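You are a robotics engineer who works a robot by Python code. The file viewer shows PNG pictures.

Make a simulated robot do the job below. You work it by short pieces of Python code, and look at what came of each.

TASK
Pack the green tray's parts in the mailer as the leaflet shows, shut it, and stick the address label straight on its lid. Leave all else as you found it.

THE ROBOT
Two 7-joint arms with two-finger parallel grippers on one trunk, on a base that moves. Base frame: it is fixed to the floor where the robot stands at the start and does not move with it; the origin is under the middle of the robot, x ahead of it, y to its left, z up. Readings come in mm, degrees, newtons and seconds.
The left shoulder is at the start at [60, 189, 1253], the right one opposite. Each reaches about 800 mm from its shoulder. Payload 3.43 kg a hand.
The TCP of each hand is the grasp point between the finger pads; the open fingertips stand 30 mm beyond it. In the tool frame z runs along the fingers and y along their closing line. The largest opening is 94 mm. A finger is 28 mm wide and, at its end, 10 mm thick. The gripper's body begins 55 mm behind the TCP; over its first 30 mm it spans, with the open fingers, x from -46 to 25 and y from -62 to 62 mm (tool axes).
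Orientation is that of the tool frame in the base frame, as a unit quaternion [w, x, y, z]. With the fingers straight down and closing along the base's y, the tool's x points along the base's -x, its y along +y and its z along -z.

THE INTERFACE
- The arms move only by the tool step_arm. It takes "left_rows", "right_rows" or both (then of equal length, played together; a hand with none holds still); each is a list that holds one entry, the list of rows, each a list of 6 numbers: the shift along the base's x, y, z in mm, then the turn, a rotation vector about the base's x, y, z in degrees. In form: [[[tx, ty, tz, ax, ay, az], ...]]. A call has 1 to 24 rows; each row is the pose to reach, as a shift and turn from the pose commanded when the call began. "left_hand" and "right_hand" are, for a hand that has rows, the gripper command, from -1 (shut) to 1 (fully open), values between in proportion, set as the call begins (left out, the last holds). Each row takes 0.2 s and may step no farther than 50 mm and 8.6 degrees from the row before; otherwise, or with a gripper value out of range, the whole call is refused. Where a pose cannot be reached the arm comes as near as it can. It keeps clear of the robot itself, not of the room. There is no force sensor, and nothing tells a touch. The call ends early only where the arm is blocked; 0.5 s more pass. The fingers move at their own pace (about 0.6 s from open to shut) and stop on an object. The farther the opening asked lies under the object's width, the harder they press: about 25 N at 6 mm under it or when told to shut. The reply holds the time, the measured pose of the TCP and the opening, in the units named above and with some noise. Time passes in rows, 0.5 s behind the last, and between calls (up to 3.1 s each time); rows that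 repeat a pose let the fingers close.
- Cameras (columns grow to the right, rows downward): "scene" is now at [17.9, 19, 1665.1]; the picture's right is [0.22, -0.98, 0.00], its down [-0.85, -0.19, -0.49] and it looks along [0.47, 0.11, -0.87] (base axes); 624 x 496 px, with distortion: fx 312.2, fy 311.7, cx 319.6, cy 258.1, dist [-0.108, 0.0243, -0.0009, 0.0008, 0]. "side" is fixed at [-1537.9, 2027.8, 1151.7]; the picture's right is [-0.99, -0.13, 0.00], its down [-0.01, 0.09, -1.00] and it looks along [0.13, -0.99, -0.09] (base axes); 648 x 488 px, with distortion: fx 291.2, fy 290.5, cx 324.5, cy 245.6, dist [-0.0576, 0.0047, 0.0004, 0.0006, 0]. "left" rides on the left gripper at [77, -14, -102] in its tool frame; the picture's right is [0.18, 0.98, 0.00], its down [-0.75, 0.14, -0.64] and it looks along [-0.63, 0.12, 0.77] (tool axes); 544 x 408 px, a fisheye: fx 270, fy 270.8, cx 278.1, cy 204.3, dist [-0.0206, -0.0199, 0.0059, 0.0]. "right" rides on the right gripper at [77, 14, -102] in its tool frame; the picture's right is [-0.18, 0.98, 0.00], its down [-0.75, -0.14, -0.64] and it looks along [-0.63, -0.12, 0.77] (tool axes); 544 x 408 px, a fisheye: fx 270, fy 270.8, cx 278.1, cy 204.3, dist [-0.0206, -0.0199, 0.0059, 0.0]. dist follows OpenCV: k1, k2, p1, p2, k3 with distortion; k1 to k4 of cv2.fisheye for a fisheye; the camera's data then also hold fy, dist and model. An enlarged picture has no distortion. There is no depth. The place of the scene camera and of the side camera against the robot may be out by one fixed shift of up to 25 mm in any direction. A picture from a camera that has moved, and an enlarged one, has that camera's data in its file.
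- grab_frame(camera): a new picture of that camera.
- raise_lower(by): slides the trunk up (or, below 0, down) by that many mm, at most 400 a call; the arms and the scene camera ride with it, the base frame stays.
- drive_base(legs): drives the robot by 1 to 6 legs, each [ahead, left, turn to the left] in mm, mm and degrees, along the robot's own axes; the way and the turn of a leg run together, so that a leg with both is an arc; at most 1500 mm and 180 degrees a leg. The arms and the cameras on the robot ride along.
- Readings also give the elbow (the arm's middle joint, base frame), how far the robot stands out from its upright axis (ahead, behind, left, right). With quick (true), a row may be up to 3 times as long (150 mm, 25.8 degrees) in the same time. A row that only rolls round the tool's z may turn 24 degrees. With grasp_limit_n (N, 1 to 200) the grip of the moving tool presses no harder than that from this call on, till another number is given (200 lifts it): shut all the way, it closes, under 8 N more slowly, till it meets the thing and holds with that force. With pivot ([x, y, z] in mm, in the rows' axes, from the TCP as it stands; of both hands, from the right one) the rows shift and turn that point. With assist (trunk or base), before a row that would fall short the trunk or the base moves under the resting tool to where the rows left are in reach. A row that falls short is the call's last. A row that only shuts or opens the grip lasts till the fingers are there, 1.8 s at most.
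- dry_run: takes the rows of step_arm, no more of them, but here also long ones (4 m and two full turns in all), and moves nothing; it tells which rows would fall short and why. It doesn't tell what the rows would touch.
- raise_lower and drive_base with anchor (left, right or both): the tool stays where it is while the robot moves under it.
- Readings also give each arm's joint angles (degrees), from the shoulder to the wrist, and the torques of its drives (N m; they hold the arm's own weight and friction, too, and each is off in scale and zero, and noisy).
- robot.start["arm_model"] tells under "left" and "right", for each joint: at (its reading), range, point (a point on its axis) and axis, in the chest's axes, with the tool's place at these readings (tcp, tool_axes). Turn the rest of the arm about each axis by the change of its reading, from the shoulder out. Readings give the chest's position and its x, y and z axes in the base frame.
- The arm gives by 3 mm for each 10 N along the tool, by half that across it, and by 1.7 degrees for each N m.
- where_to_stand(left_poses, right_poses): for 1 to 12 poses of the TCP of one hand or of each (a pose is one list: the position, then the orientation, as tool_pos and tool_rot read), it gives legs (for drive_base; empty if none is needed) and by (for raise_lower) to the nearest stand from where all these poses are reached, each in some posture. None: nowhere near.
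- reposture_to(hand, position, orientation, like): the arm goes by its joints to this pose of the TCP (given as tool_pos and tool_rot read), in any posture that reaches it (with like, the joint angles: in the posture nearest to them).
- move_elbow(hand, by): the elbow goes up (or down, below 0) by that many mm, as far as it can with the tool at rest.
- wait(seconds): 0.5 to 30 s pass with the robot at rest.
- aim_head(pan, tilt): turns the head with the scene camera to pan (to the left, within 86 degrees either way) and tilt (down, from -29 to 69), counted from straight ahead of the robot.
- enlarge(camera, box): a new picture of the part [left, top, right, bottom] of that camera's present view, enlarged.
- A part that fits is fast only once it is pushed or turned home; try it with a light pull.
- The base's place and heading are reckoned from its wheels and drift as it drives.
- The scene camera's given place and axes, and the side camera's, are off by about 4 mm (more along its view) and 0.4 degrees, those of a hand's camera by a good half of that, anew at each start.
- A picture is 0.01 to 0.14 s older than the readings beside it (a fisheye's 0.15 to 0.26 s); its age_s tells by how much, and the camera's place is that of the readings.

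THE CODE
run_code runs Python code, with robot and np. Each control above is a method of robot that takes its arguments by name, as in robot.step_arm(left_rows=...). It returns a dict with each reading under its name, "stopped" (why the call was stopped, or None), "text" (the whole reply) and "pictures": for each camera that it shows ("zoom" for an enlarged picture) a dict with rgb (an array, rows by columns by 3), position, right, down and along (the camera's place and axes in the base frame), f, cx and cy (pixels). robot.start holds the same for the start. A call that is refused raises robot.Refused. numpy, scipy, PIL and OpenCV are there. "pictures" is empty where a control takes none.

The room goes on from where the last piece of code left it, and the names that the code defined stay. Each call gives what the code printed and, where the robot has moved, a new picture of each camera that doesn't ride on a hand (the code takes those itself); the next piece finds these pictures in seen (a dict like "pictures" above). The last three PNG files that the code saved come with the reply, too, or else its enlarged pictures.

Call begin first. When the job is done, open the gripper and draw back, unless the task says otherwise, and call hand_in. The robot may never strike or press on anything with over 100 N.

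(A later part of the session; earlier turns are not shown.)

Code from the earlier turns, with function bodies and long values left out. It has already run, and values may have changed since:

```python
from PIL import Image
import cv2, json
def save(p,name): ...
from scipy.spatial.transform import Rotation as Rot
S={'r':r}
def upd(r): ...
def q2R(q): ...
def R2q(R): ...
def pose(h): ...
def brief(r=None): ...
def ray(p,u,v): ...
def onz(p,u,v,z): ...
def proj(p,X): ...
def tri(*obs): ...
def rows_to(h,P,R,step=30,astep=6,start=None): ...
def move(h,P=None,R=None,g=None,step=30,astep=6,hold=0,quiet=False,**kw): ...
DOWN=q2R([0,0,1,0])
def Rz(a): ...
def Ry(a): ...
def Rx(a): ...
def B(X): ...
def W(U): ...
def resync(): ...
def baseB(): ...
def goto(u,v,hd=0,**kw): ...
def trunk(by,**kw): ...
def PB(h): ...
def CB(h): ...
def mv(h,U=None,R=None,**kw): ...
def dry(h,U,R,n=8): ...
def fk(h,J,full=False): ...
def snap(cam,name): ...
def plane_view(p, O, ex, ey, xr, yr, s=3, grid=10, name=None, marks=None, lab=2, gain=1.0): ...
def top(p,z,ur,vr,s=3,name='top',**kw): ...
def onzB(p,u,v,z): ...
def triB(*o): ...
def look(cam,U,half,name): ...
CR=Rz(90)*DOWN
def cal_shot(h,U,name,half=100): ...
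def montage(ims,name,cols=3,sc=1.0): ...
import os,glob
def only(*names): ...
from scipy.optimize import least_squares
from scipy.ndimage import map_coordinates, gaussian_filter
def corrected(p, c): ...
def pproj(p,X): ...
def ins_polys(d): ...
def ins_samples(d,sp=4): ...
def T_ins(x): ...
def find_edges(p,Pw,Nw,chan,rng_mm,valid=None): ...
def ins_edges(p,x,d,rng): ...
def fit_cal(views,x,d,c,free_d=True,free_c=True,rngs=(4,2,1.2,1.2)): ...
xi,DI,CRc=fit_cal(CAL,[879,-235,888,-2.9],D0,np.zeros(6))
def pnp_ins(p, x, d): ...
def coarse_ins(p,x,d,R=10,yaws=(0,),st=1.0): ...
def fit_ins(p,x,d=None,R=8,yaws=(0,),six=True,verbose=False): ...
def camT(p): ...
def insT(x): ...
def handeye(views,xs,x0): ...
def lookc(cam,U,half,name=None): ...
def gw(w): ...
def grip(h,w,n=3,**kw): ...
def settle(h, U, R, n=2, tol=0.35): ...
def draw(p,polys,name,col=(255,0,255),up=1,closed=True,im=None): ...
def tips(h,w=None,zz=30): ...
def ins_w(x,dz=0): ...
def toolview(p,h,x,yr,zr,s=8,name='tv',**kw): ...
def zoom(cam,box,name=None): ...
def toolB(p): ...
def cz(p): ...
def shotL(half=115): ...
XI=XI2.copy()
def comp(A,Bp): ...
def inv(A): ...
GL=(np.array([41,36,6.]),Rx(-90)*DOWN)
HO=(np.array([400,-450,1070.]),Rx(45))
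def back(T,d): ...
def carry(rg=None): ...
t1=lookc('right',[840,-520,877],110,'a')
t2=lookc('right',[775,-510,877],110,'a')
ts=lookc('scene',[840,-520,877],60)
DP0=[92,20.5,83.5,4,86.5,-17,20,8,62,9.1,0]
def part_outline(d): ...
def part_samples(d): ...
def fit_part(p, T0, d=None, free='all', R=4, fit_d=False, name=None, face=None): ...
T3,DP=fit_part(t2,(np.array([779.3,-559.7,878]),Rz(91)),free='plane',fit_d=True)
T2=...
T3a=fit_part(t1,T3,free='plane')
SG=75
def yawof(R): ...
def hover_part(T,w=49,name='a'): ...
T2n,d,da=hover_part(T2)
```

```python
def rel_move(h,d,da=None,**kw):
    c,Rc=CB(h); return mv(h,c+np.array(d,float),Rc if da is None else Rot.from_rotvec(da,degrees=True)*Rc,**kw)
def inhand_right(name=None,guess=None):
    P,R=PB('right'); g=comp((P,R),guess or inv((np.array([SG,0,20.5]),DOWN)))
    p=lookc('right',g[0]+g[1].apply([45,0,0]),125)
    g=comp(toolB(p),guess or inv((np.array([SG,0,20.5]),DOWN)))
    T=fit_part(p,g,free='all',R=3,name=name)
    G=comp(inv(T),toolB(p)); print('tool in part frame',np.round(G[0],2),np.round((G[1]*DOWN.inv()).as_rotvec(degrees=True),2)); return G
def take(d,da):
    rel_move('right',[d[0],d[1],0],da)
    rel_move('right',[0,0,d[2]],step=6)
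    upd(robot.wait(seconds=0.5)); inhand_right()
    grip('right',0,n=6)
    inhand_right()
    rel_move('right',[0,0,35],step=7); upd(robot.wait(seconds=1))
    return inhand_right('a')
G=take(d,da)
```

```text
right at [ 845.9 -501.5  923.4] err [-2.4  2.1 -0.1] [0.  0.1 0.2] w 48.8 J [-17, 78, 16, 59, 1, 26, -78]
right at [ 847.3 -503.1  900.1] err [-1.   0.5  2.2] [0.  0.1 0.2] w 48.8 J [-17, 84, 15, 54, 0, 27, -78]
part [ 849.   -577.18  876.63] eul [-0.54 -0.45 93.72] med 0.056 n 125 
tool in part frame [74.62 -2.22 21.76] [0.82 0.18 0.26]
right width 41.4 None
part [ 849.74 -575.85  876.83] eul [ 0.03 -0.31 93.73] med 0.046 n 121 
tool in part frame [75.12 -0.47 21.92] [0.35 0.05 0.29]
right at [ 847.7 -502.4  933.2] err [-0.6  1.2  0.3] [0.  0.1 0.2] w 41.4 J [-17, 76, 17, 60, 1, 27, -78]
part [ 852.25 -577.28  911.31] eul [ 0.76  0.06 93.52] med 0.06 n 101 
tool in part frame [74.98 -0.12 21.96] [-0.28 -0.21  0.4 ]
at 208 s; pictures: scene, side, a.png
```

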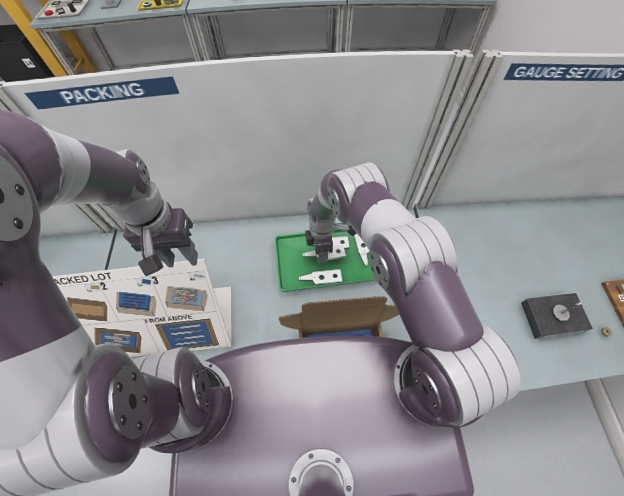

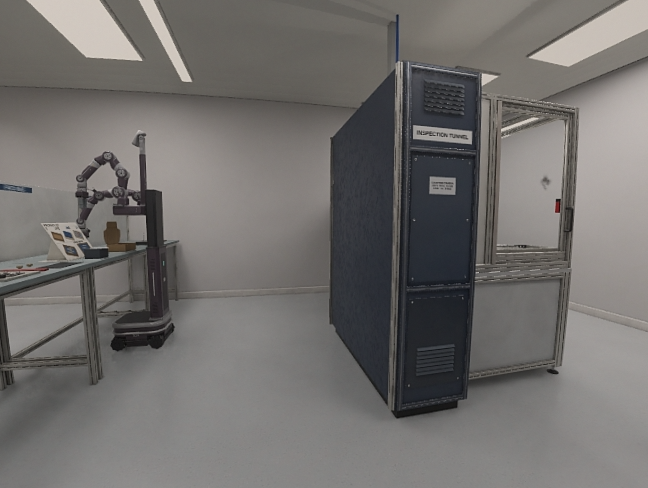

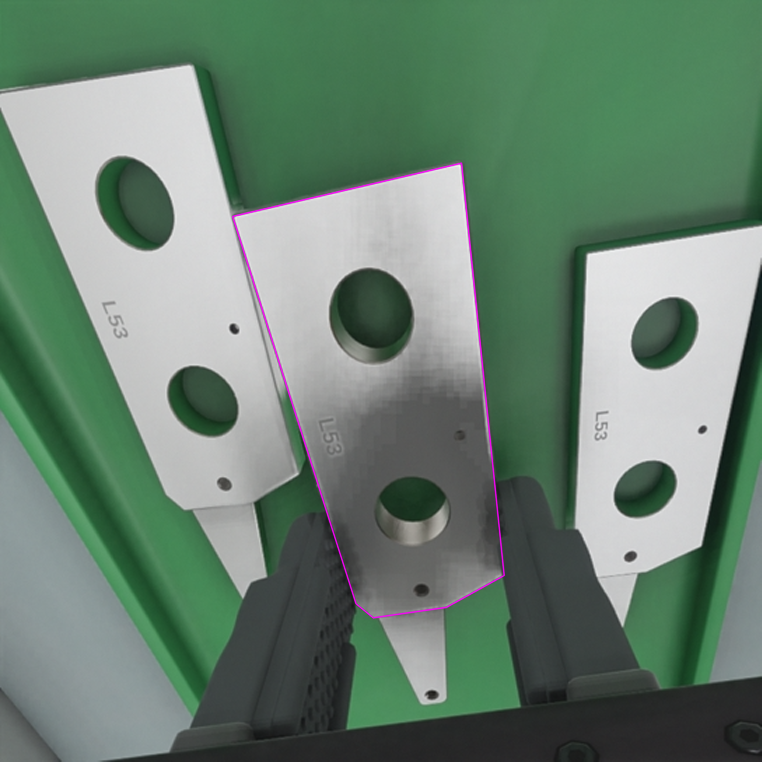

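```python
def to_handover():
    u,v,_=baseB(); c,Rc=CB('right')
    mv('right',[min(c[0],850),c[1],1000],Rc,step=20)
    mv('right',[815,v-150,1150],CR,step=25)
    mv('right',[790,v-160,1255],CR,step=25)
    mv('right',[u+350,v-170,1260],CR,step=25)
    goto(100,-450)
    mv('right',[470,-600,1180],DOWN,step=25,astep=5)
    mv('right',*comp(HO,(np.array([SG,0,22.]),DOWN)),step=20,astep=5)
    mv('left',*back(comp(HO,GL),70),g=gw(30),step=30,grasp_limit_n=200)
    upd(robot.wait(seconds=0.5))
HO=(np.array([400,-455,1075.]),Rx(45)); GL=(np.array([40,35.5,-5.8]),Rx(-90)*DOWN)
to_handover()
G=inhand_right('a',inv(G))
lookc('left',comp(HO,(np.array([45,10,-6]),DOWN))[0],90,'b')
```

```text
right at [ 845.2 -502.7 1001.3] err [-3.1  0.9  1.3] [0.  0.1 0.2] w 41.4 J [-17, 64, 19, 70, 1, 28, -78]
right at [ 814.8 -595.2 1150.7] err [-0.2  0.6  0.7] [ 0.1 -0.2  0.1] w 41.4 J [-6, 34, 21, 93, 0, 32, -85]
right at [ 788.8 -605.9 1255.7] err [-1.2 -0.2  0.7] [ 0.1 -0.2  0. ] w 41.4 J [-5, 19, 16, 100, 0, 44, -86]
right at [ 691.8 -613.9 1258.1] err [-3.4  1.8 -1.9] [ 0.1 -0.2  0. ] w 41.4 J [-4, 2, 22, 120, 0, 36, -86]
base [ 107.9 -449.5   -0.7] stopped None out [396.0, 243.0, 287.0, 270.0]
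right at [ 471.1 -600.4 1181.1] err [ 1.1 -0.4  1.1] [0.  0.  0.4] w 41.4 J [-8, 14, 28, 114, 0, 24, 7]
right at [ 477.2 -470.5 1090.5] err [ 2.2  0.1 -0.1] [ 0.1 -0.1  0.2] w 41.4 J [-5, 23, 63, 82, 82, 46, -73]
left at [ 444.3 -376.3 1144.9] err [ 4.3 -0.  -0.6] [ 0.2  0.2 -0.2] w 29.6 J [6, 8, 63, 96, 72, 48, -73]
part [ 402.01 -454.54 1076.83] eul [46.42  0.88  0.26] med 0.055 n 70 
tool in part frame [74.9   0.12 21.73] [-1.33 -0.8   0.48]
at 226 s; pictures: scene, side, a.png, b.png
```

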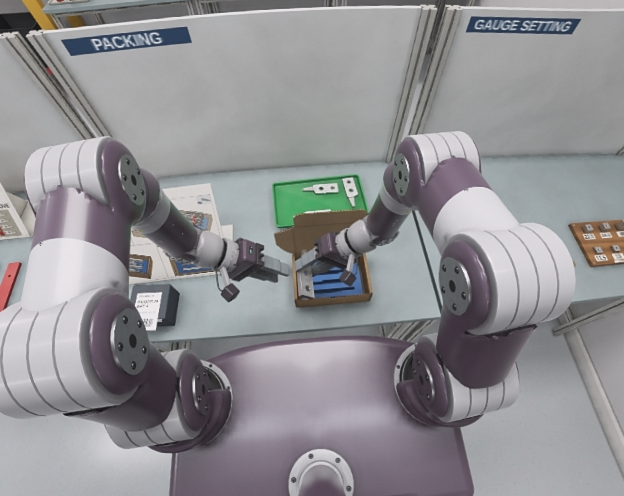

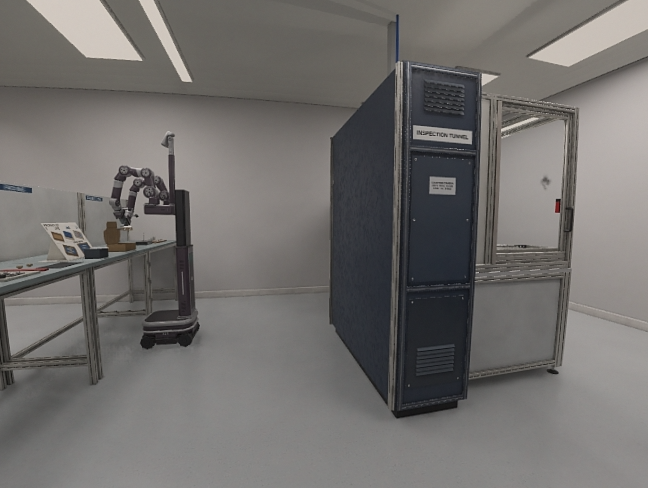

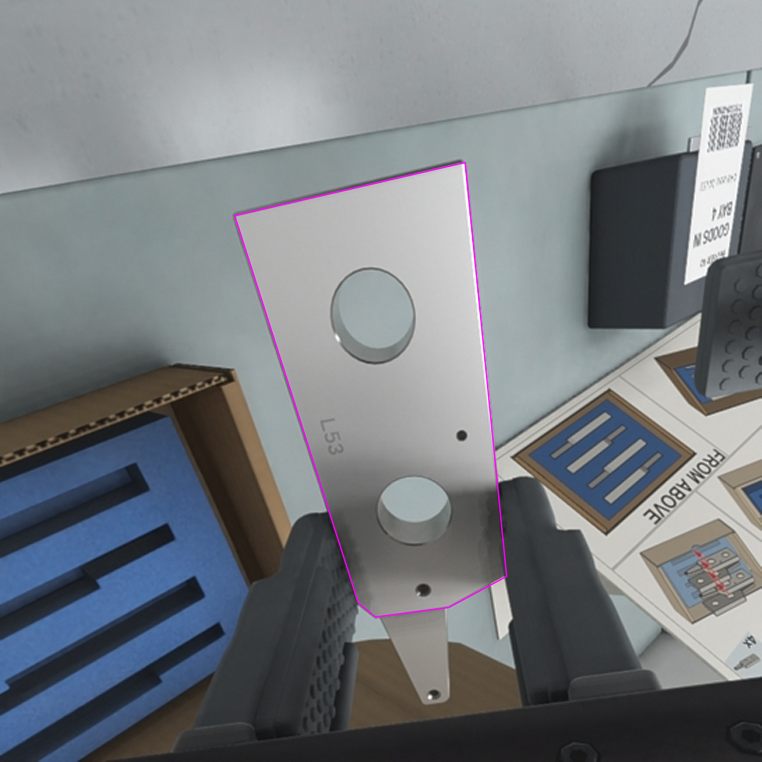

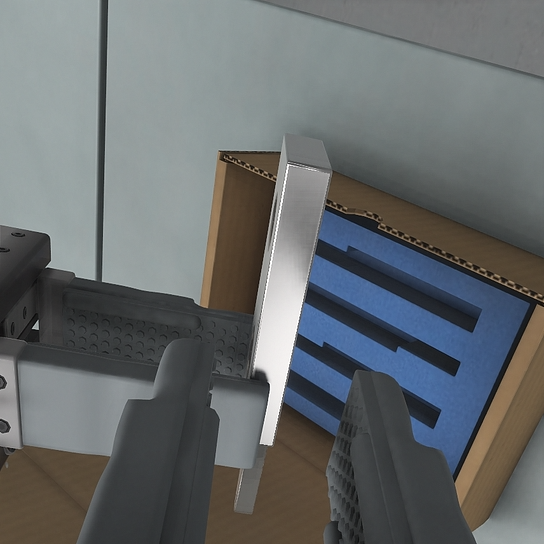

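```python
TK=11.6;HW=20.6
def part_wire(T):
    o=np.array(part_outline([92,HW,84,3.8,86.3,-17]))
    L=[np.c_[o,np.zeros(6)],np.c_[o,-TK*np.ones(6)]]
    L+=[np.array([[0,s*HW,0],[0,s*HW,-TK]]) for s in(1,-1)]+[np.array([[84,HW,0],[84,HW,-TK]])]
    L+=[np.array([[92,3.5,-TK],[134,-1,-TK],[134,-10,-TK],[92,-16,-TK]])]
    return [T[1].apply(x)+T[0] for x in L]
Tp=comp(PB('right'),inv((np.array([SG,0,22.]),DOWN)))
print(Tp[0])
def left_to(T,d,**kw):
    tgt=back(comp(T,GL),d); P,R=PB('left'); 
    return rel_move('left',tgt[0]-P,(tgt[1]*R.inv()).as_rotvec(degrees=True),**kw)
left_to(Tp,25,step=15); upd(robot.wait(seconds=0.5))
def edge_views(T,name='a'):
    p=lookc('left',T[0]+T[1].apply([18,15,-6]),70)
    tl=toolB(p); Gq=comp(inv(T),tl); print('left tool in assumed part frame',np.round(Gq[0],2),np.round((Gq[1]*GL[1].inv()).as_rotvec(degrees=True),2))
    a=plane_view(p,T[0]+T[1].apply([0,HW,0]),T[1].apply([0,0,1]),T[1].apply([1,0,0]),(15,-25),(-15,70),s=9,grid=5,name='t',marks=[[(0,0),(-TK,0),(-TK,84),(0,84)]])
    b=plane_view(p,T[0],T[1].apply([0,0,1]),T[1].apply([0,1,0]),(15,-25),(-45,40),s=9,grid=5,name='t',marks=[[(0,HW),(-TK,HW),(-TK,-HW),(0,-HW)]])
    os.remove('t.png'); montage([a,b],name,2); return p
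p=edge_views(Tp)
```

```text
[ 402.58199431 -454.80472075 1074.39373903]
left at [ 442.8 -408.3 1113.8] err [ 4.5 -0.4  0. ] [ 0.1 -0.1 -0.2] w 29.6 J [0, 12, 68, 90, 82, 45, -78]
left tool in assumed part frame [40.17 60.86 -5.05] [-0.13 -0.03  0.13]
at 228 s; pictures: scene, side, a.png
```

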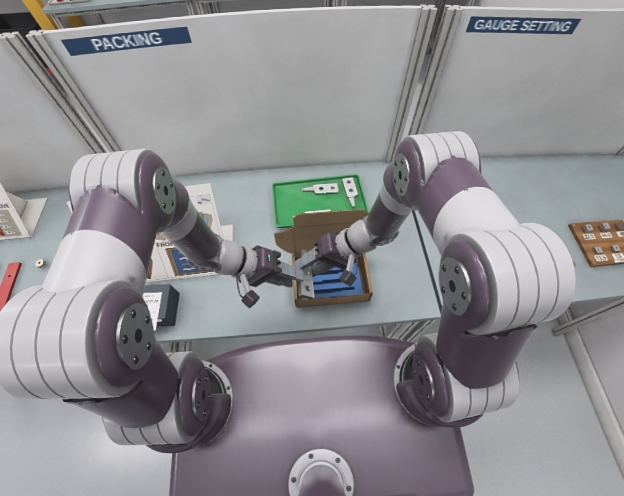

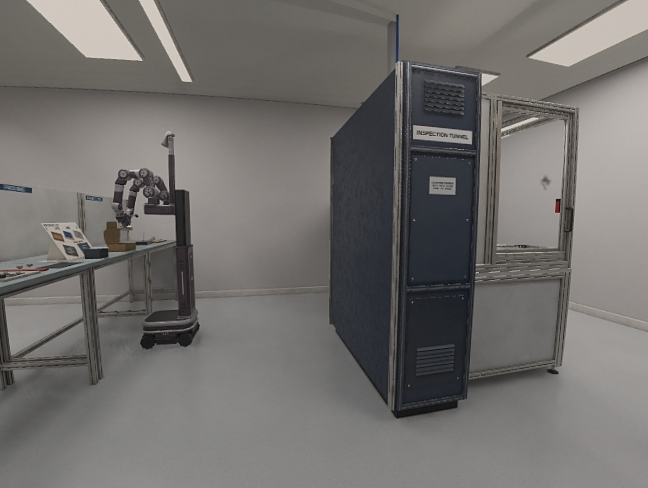

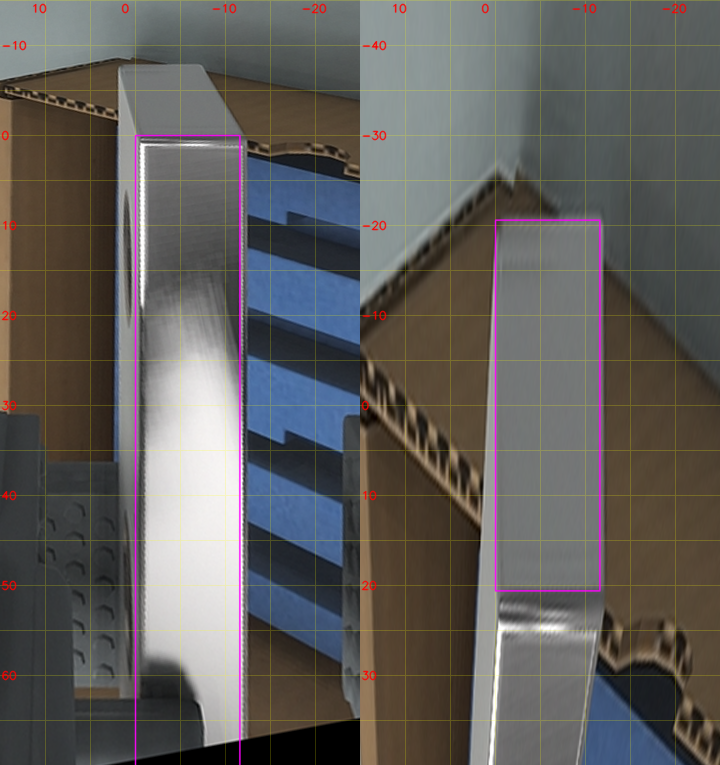

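```python
TK=12.0; GL=(np.array([40,35.5,-6.]),Rx(-90)*DOWN)
def swap(T,p,dt=0):
    Gq=comp(inv(T),toolB(p)); d=T[1].apply(GL[0]+[0,0,dt]-Gq[0])
    rel_move('left',d,step=6)
    grip('left',0,n=5)
    w=S['r']['left_gripper_width']
    if not 9<w<14: raise RuntimeError('left grip width %s'%w)
    grip('right',58,n=4)
    c,Rc=CB('right'); mv('right',*back((c,Rc),45),step=10)
    upd(robot.wait(seconds=0.5))
    T2=comp(PB('left'),inv(GL)); return T2
T2_=swap(Tp,p)
pr=lookc('right',T2_[0]+T2_[1].apply([50,0,0]),100)
draw(pr,part_wire(T2_),'b',up=1.4)
p=edge_views(T2_)
```

```text
left at [ 442.1 -424.5 1094.8] err [ 3.8  0.6 -0.3] [ 0.1 -0.1 -0.2] w 29.6 J [-4, 15, 71, 86, 87, 45, -80]
left width 11.5 None
right width 58.3 None
right at [ 475.1 -501.4 1122.8] err [0.1 1.  0.4] [ 0.4 -0.   0.1] w 58.3 J [1, 18, 61, 87, 75, 47, -71]
left tool in assumed part frame [41.21 36.47 -5.97] [0.12 0.03 0.12]
at 234 s; pictures: scene, side, b.png, a.png
```

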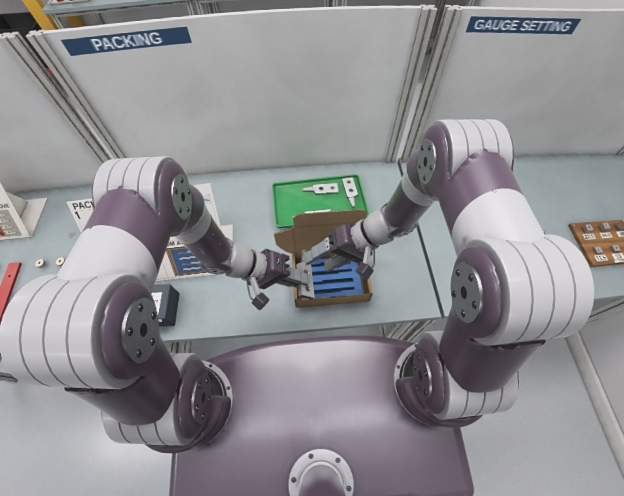

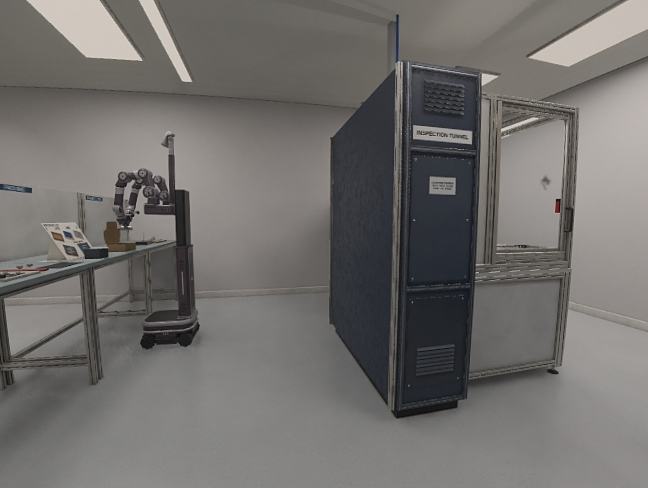

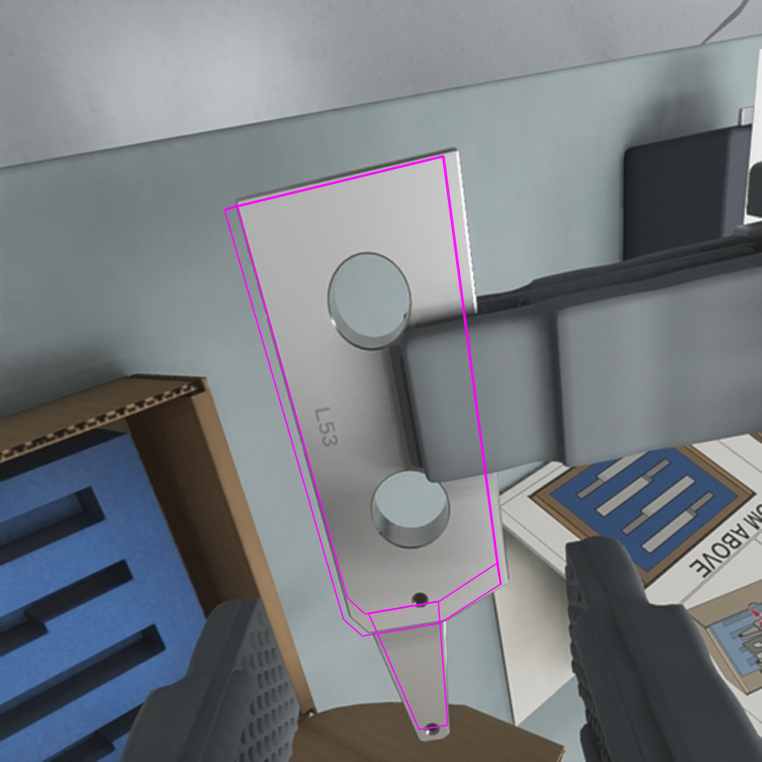

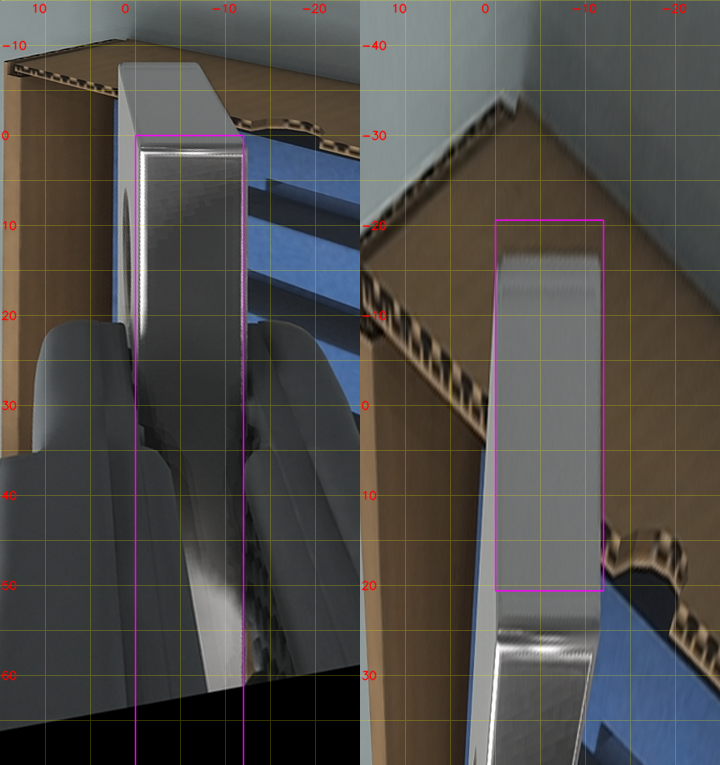

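```python
GH=(np.array([40.2,36,-6.0]),GL[1]); DEPTH=21.5
def slot_pose(x,i,h):
    # part pose with its lower edge h above the insert's top
    s=1 if i%2==0 else -1; a=(1.5-i)*DI[2]
    Ti=(np.array(x[:3]),Rz(x[3]))
    return comp(Ti,(np.array([a+s*TK/2,s*(-DI[5]+2.0),h+HW]),Rz(90*s)*Rx(90)))
def see_slot(i,h,R=3,name=None):
    global XI
    upd(robot.wait(seconds=0.5))
    P,Rm=PB('left'); p=lookc('left',[P[0]+(XI[0]-P[0])*0.5,XI[1]+(-25 if i%2==0 else 25),XI[2]],135)
    x=fit_ins(p,XI,R=R,verbose=True); XI=x
    tl=toolB(p); tgt=comp(slot_pose(x,i,h),GH)
    d=tgt[0]-tl[0]; da=(tgt[1]*tl[1].inv()).as_rotvec(degrees=True)
    print('to go',np.round(d,2),np.round(da,2))
    if name: draw(p,ins_w(x)+part_wire(comp(tl,inv(GH))),name,up=1.5)
    return d,da,p
def park_right():
    mv('right',[470,-610,1190],DOWN,step=30)
    mv('right',[440,-720,1220],DOWN,step=40)
def over_slot(i):
    mv('left',[470,-470,1120],DOWN,step=25,astep=5)
    t=comp(slot_pose(XI,i,100),GH); mv('left',[min(t[0][0],505),t[0][1],t[0][2]+20],t[1],step=25,astep=6)
park_right(); over_slot(3)
mv('left',*comp(slot_pose(XI,3,45),GH),step=15)
d,da,p=see_slot(3,45,R=9,name='a')
```

```text
right at [ 470.8 -609.  1187.3] err [ 0.8  1.  -2.7] [ 0.4  0.2 -0.1] w 58.3 J [-6, 12, 30, 113, 1, 25, 4]
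right at [ 440.  -719.  1218.9] err [ 0.   1.  -1.1] [0.6 0.2 0.1] w 58.3 J [16, 5, 29, 118, 1, 29, -17]
left at [ 472.2 -468.8 1118.9] err [ 2.2  1.2 -1.1] [ 0.1  0.1 -0.2] w 11.4 J [-34, 44, 4, 113, 0, 19, 34]
left at [ 487.7 -501.1 1068. ] err [ 4.   1.  -1.3] [ 0.2 -0.  -0.2] w 11.4 J [-36, 53, 6, 102, 0, 18, -53]
left at [ 487.2 -501.7  994.7] err [3.5 0.4 0.4] [ 0.1  0.1 -0.1] w 11.4 J [-36, 64, 9, 94, 0, 13, -53]
insert [ 531.21 -528.78  893.43   -0.6     0.07    0.04] med 0.041 n 198
to go [-2.01 -0.67 -0.44] [-0.08 -0.05 -0.  ]
at 245 s; pictures: scene, side, a.png
```

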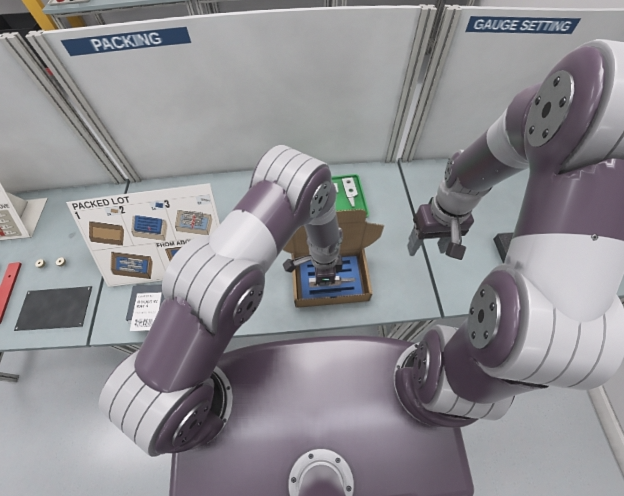

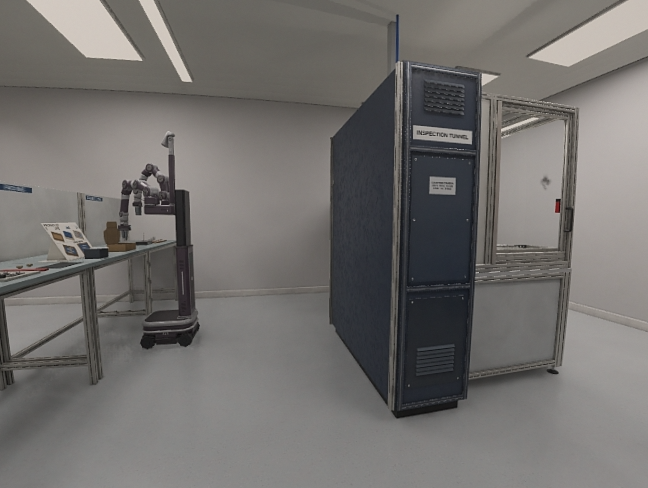

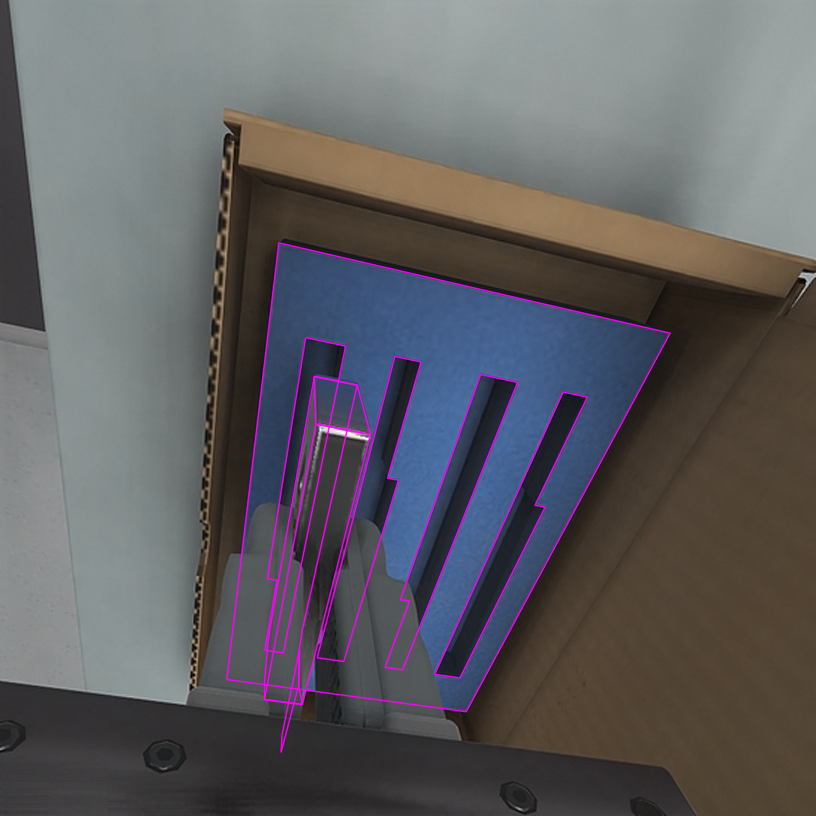

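```python
rel_move('left',d+[0,0,-35],da,step=8)
d,da,p=see_slot(3,3)
rel_move('left',d,da,step=4)
d,da,p=see_slot(3,3)
def closeup(i,name='a',h=3):
    T=slot_pose(XI,i,h); q=lookc('left',T[0]+T[1].apply([8,-HW,-6]),35)
    im=draw(q,ins_w(XI)[1:],None,col=(0,255,0),up=1.4)
    Tt=comp(toolB(q),inv(GH)); w=part_wire(Tt)
    im=np.clip(im.astype(float)*1.4,0,255).astype(np.uint8)
    for P in [Tt[1].apply([[0,-HW,0],[0,-HW,-TK],[0,HW,-TK],[0,HW,0]])+Tt[0]]:
        qq=(pproj(q,W(P))+0.5)*1.4-0.5
        for z in qq: cv2.circle(im,(int(round(z[0])),int(round(z[1]))),2,(255,0,255),-1)
    Image.fromarray(im).save(name+'.png')
closeup(3)
lookc('scene',XI[:3],40,'b')
```

```text
left at [ 486.9 -503.7  959.2] err [ 5.2 -0.9  0.3] [ 0.1  0.  -0.1] w 11.4 J [-36, 70, 9, 89, 0, 11, -53]
insert [ 530.76 -528.25  892.48   -0.51   -0.01    0.07] med 0.056 n 214
to go [-0.27  0.19 -7.23] [ 0.02 -0.04  0.03]
left at [ 485.2 -501.2  951.4] err [ 3.7  1.5 -0.3] [ 0.1  0.1 -0.1] w 11.4 J [-36, 71, 10, 88, 0, 11, -53]
insert [ 531.42 -527.48  892.25   -0.5     0.07   -0.21] med 0.048 n 205
to go [ 0.52 -0.13 -0.32] [-0.02 -0.01  0.06]
at 249 s; pictures: scene, side, a.png, b.png
```

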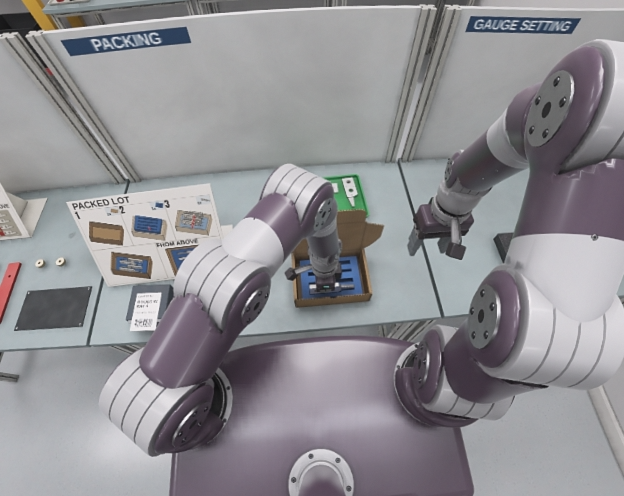

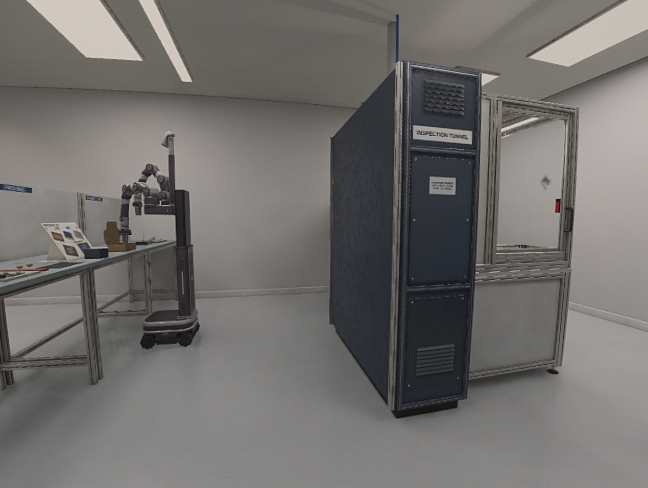

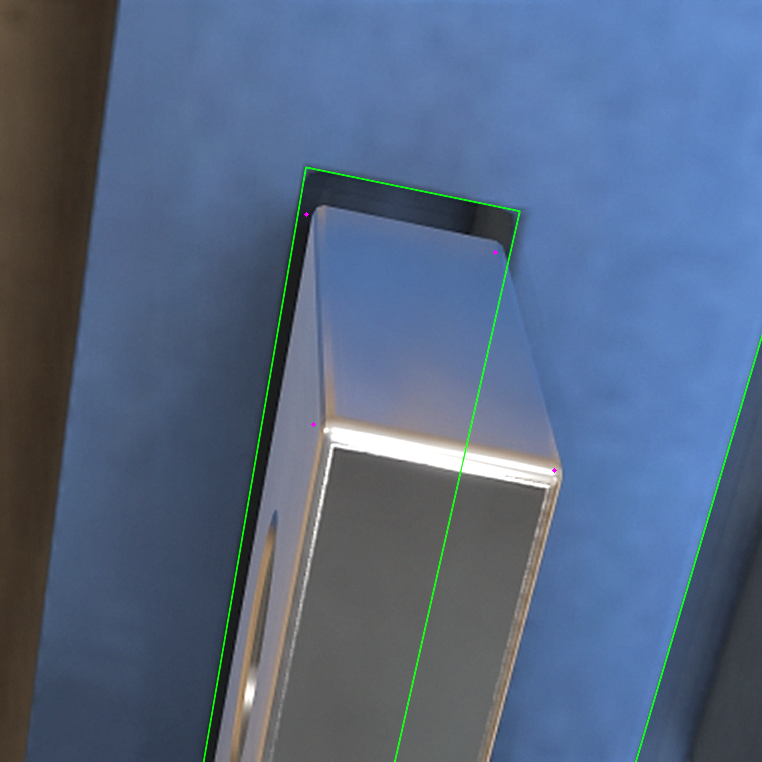

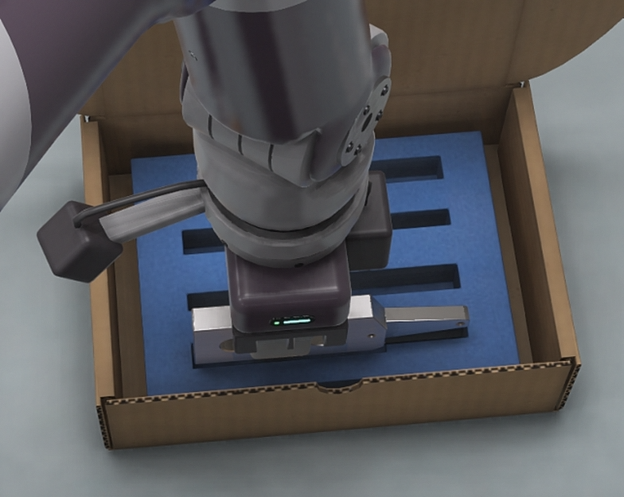

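```python
rel_move('left',[0,0,-11],step=2.5)
d,da,p=see_slot(3,-8)
if abs(d[2])<1.5:
    rel_move('left',[0,0,-12.5+d[2]],step=3)
    d,da,p=see_slot(3,-20.5)
closeup(3,h=-20.5)
lookc('scene',XI[:3],40,'b')
```

```text
left at [ 486.5 -500.7  939.5] err [ 5.   1.9 -1.2] [ 0.2  0.1 -0.1] w 11.4 J [-36, 73, 10, 86, 0, 11, -53]
insert [ 532.07 -528.68  892.42   -0.55    0.05   -0.22] med 0.036 n 196
to go [-0.11  0.2  -1.16] [-0.01 -0.04  0.03]
left at [ 485.7 -501.8  926.4] err [ 4.2  0.8 -0.6] [ 0.   0.2 -0.1] w 11.4 J [-36, 76, 10, 84, 0, 10, -54]
insert [ 532.05 -528.91  891.53   -0.57    0.09   -0.29] med 0.048 n 186
to go [ 0.01 -0.81  0.38] [-0.03 -0.07  0.03]
at 252 s; pictures: scene, side, a.png, b.png
```

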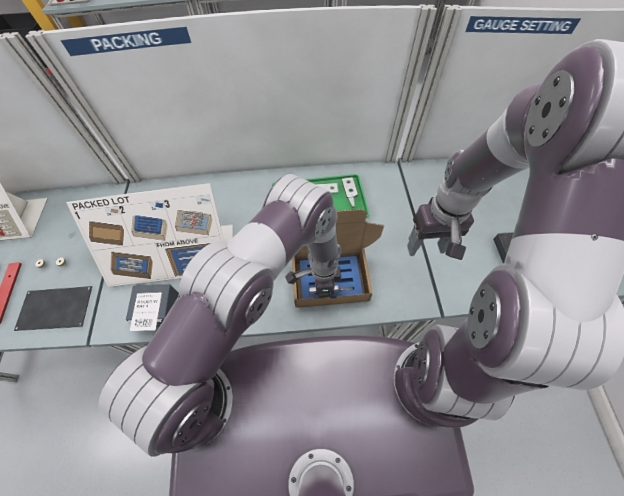

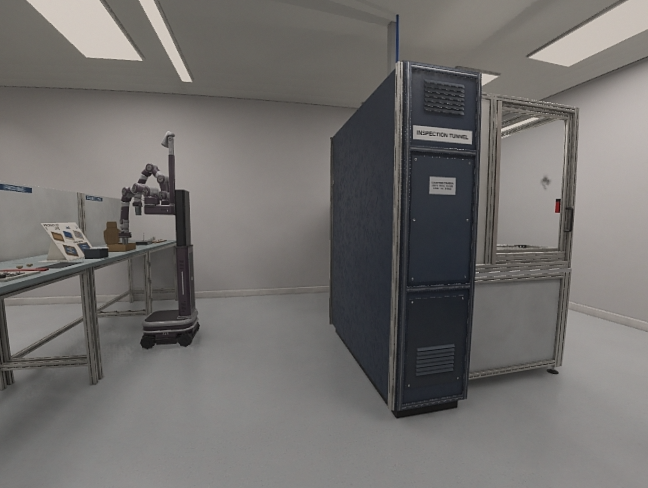

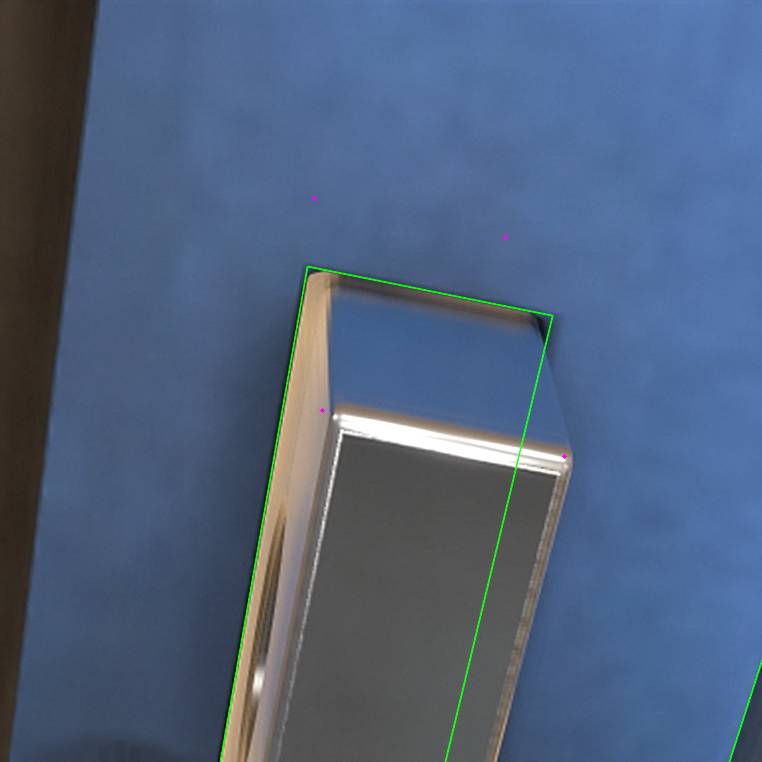

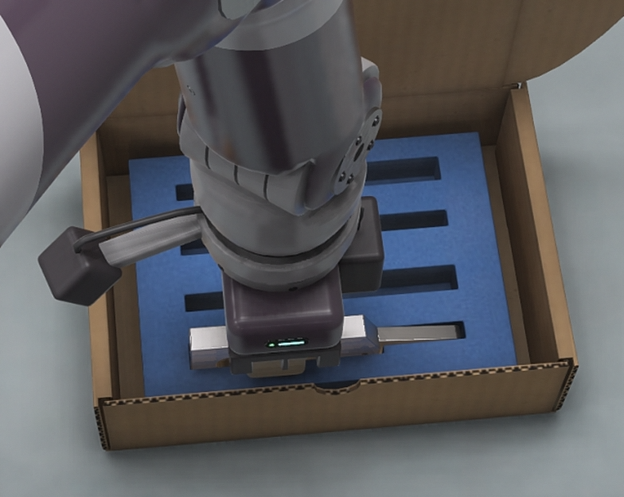

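```python
def release(i):
    grip('left',19,n=4)
    rel_move('left',[0,0,25],step=6)
    c,Rc=CB('left'); mv('left',[min(c[0],505),c[1],c[2]+50],step=15)
    grip('left',60,n=3)
    upd(robot.wait(seconds=0.5))
    p=lookc('left',XI[:3],125); x=fit_ins(p,XI,R=3,verbose=True)
    T=slot_pose(x,i,-DEPTH); draw(p,[part_wire(T)[0]],'a',up=1.5); return p,x
p,x=release(3)
T=slot_pose(x,3,-DEPTH)
plane_view(p,T[0],T[1].apply([1,0,0]),T[1].apply([0,1,0]),(-15,145),(35,-15),s=6,grid=5,name='b',marks=[part_outline(DP)])
```

```text
left width 18.5 None
left at [ 484.1 -502.5  952.6] err [2.7 0.1 0.6] [ 0.   0.2 -0.1] w 18.5 J [-36, 71, 10, 88, 0, 11, -53]
left at [ 485.5 -501.6 1001.2] err [ 4.1  1.  -0.8] [ 0.   0.2 -0.1] w 18.5 J [-36, 62, 10, 94, 0, 13, -53]
left width 60.2 None
insert [ 530.99 -528.88  893.57   -0.69    0.04    0.01] med 0.07 n 251
at 258 s; pictures: scene, side, a.png, b.png
```

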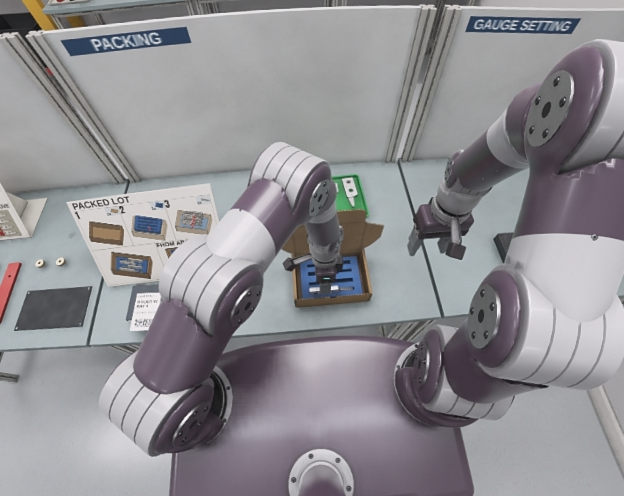

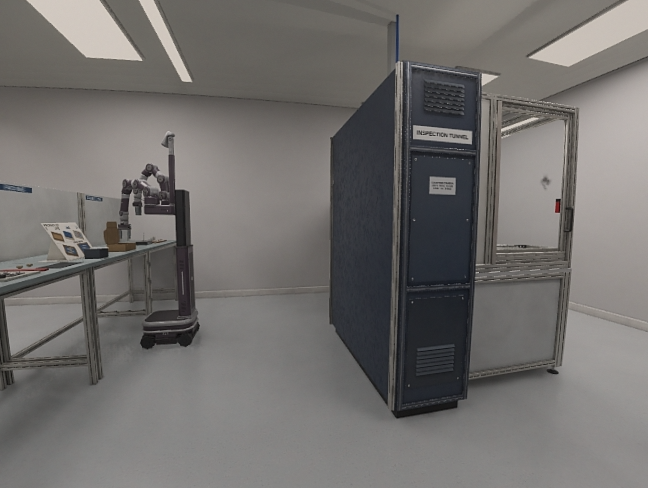

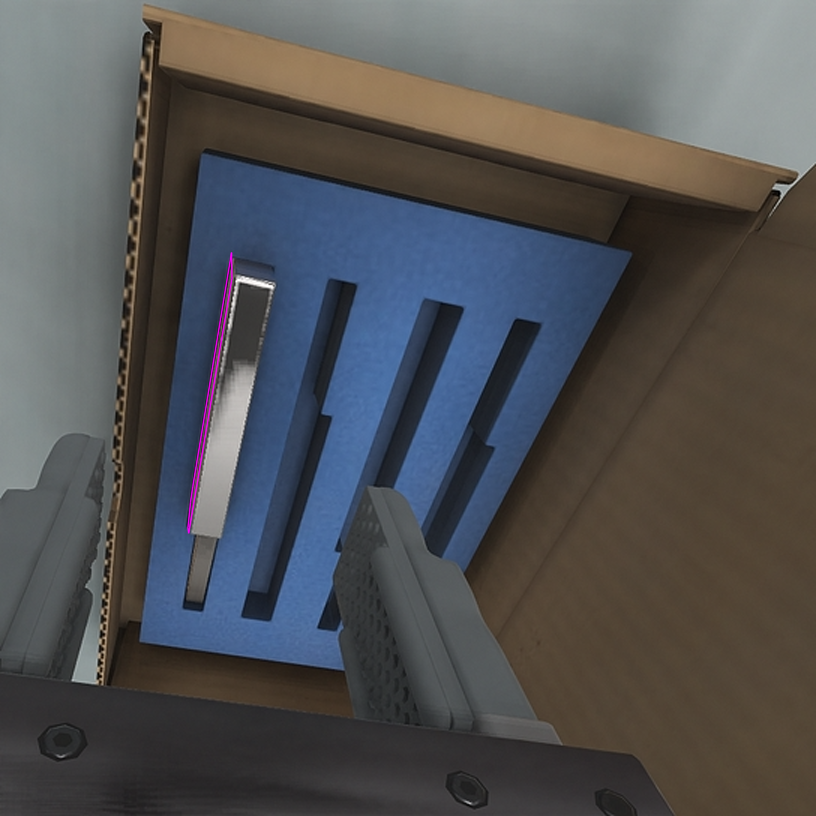

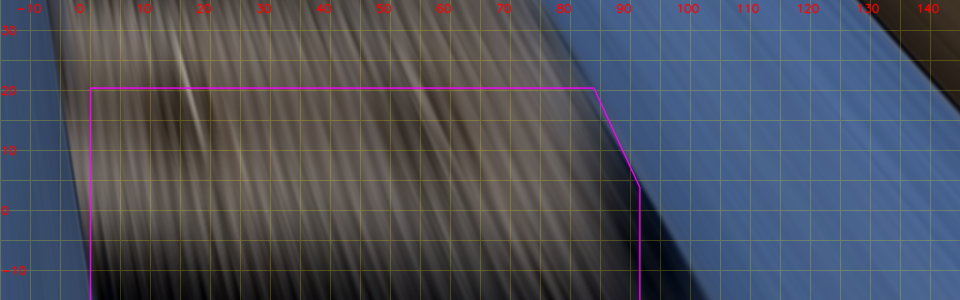

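```python
XI=x
def leave_box():
    c,Rc=CB('left'); mv('left',[480,-490,1100],Rc,step=25); mv('left',[470,-420,1180],DOWN,step=30)
    u,v,_=baseB()
    mv('left',[u+330,v+230,1270],DOWN,step=40)
    mv('right',[u+350,v-170,1265],CR,step=35,g=1)
    goto(345,-440)
    mv('right',[810,-590,1230],CR,step=35)
leave_box()
mv('right',[800,-530,1050],CR,step=30)
mv('right',[785,-470,975],CR,step=25,g=gw(30))
upd(robot.wait(seconds=0.5))
p=lookc('right',[780,-500,877],125)
T3=fit_part(p,(np.array([779.5,-559.8,878]),Rz(91.1)),free='z',R=9,name='a')
top(p,878,(730,840),(-600,-410),s=4.5,name='b')
```

```text
left at [ 482.9 -489.9 1099.6] err [ 2.9  0.1 -0.4] [-0.   0.  -0.1] w 60.2 J [-35, 46, 9, 105, 0, 20, -54]
left at [ 474.  -418.1 1179.1] err [ 4.   1.9 -0.9] [-0.3  0.3 -0.1] w 60.2 J [-26, 28, 10, 118, 1, 25, 27]
left at [ 442.7 -218.6 1269.6] err [ 4.7  1.  -0.4] [-0.1  0.2 -0.1] w 60.2 J [10, 8, 7, 131, 0, 35, -9]
right at [ 458.5 -618.6 1264.1] err [ 0.4  1.  -0.9] [-0.3  0.4  0.1] w 94.1 J [-4, 2, 24, 116, 0, 38, -86]
base [ 345.  -440.8   -1. ] stopped None out [422.0, 256.0, 283.0, 271.0]
right at [ 808.3 -589.1 1229.2] err [-1.7  0.9 -0.8] [ 0.2 -0.   0. ] w 94.1 J [-6, 23, 21, 94, 0, 42, -85]
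right at [ 795.4 -529.9 1048.4] err [-4.6  0.1 -1.6] [0. 0. 0.] w 94.1 J [-15, 45, 30, 84, 0, 21, -76]
right at [ 781.6 -471.8  976.5] err [-3.4 -1.8  1.5] [-0.1  0.1 -0. ] w 30.5 J [-23, 58, 30, 75, 0, 17, -67]
part [ 780.24 -559.22  878.14] eul [ 0.    0.   90.92] med 0.027 n 125
at 276 s; pictures: scene, side, a.png, b.png
```

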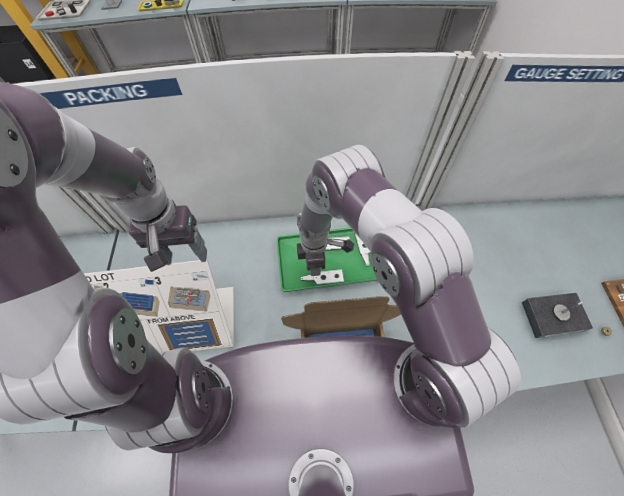

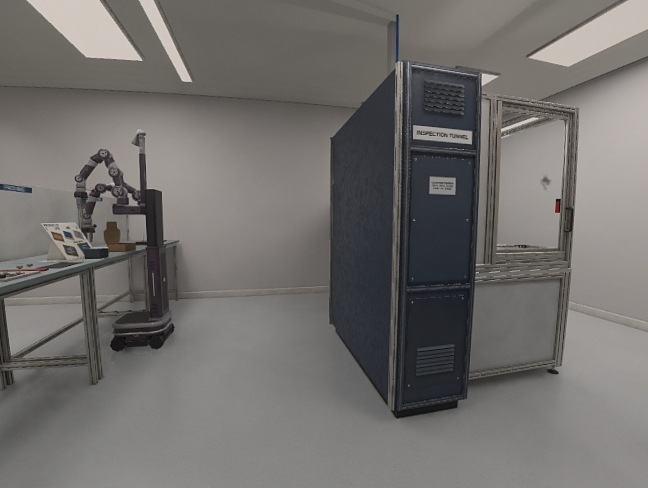

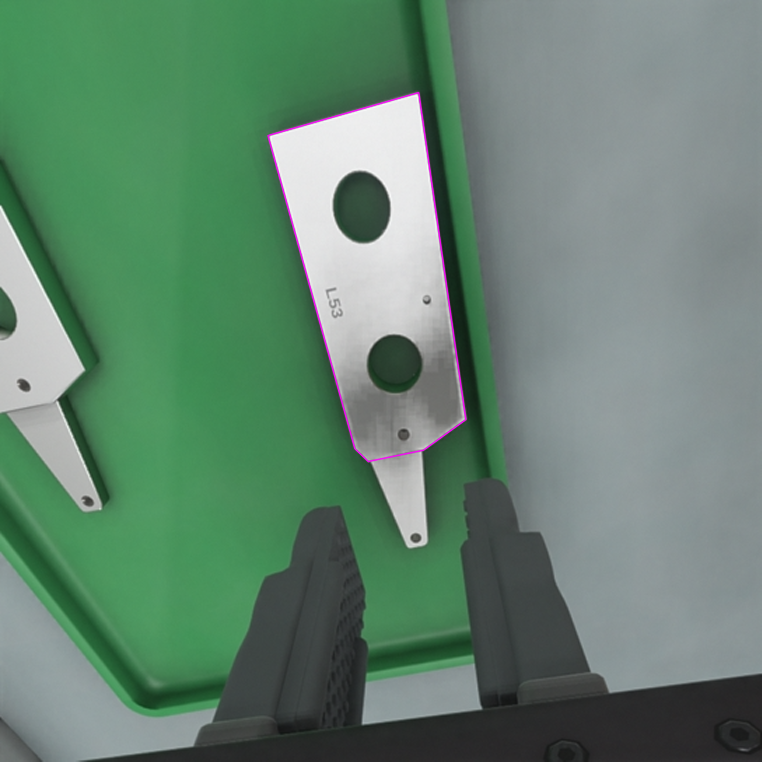

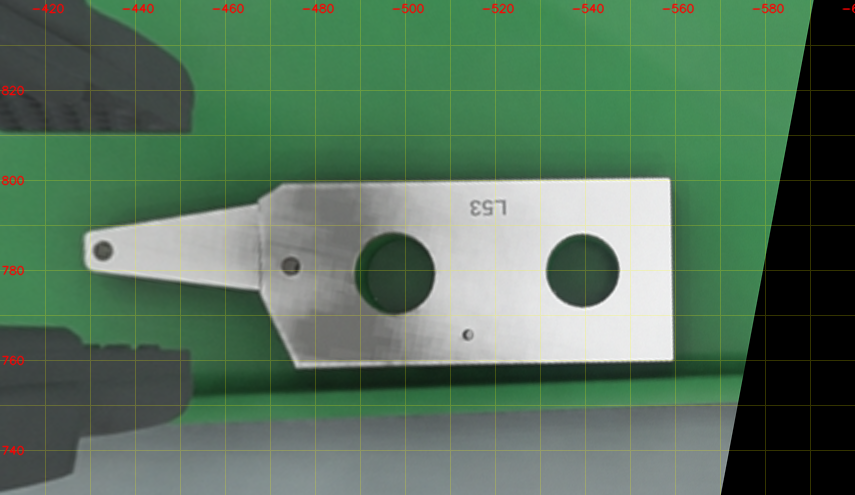

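```python
GT=(np.array([109,-6.5,20.5]),DOWN)
def align_right(T,Gp,h):
    upd(robot.wait(seconds=0.5))
    p=lookc('right',T[0]+T[1].apply([45,0,0]),125); Tn=fit_part(p,T,free='z',R=4)
    tl=toolB(p); g=comp(Tn,Gp); d=g[0]+[0,0,h]-tl[0]; da=(g[1]*tl[1].inv()).as_rotvec(degrees=True); print('to go',np.round(d,2),np.round(da,2)); return Tn,d,da
T3,d,da=align_right(T3,GT,20); rel_move('right',d,da,step=12)
T3,d,da=align_right(T3,GT,0); rel_move('right',[d[0],d[1],0],da); rel_move('right',[0,0,d[2]],step=5)
grip('right',0,n=5)
rel_move('right',[24,0,0.5],step=3)
grip('right',30,n=4)
rel_move('right',[0,0,30],step=8)
rel_move('right',[0,-25,30],step=15,g=gw(49))
upd(robot.wait(seconds=0.5))
p=lookc('right',[795,-510,877],125,'a'); top(p,878,(730,860),(-600,-410),s=4.5,name='b')
```

```text
part [ 780.21 -559.25  878.16] eul [ 0.    0.   90.92] med 0.03 n 125 
to go [  5.71  20.13 -57.73] [-0.02 -0.12  1.11]
right at [ 788.4 -450.4  919.2] err [-2.3 -0.5  1.9] [-0.3 -0.1 -0.1] w 30.5 J [-26, 71, 27, 63, -1, 19, -65]
part [ 779.62 -559.57  877.99] eul [ 0.    0.   91.02] med 0.056 n 101 
to go [ -2.11  -0.75 -21.1 ] [0.25 0.09 0.14]
right at [ 786.8 -450.5  918.6] err [-1.8  0.2  1.3] [-0.  -0.1  0.2] w 30.5 J [-26, 71, 27, 63, 0, 18, -67]
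right at [ 787.5 -451.4  896.6] err [-1.1 -0.7  0.4] [-0.  -0.1  0.2] w 30.5 J [-26, 76, 26, 60, 0, 19, -67]
right width 19.3 None
right at [ 812.1 -450.4  897.8] err [-0.5  0.2  1.1] [-0.1 -0.   0.2] w 18.9 J [-24, 79, 22, 55, 0, 23, -68]
right width 29.9 None
right at [ 811.5 -450.2  927.4] err [-1.1  0.4  0.7] [-0.1 -0.   0.2] w 29.9 J [-24, 73, 24, 60, 0, 23, -68]
right at [ 811.  -476.7  957.9] err [-1.6 -1.1  1.2] [-0.1 -0.   0.2] w 48.9 J [-21, 65, 27, 66, 0, 22, -71]
at 288 s; pictures: scene, side, a.png, b.png
```

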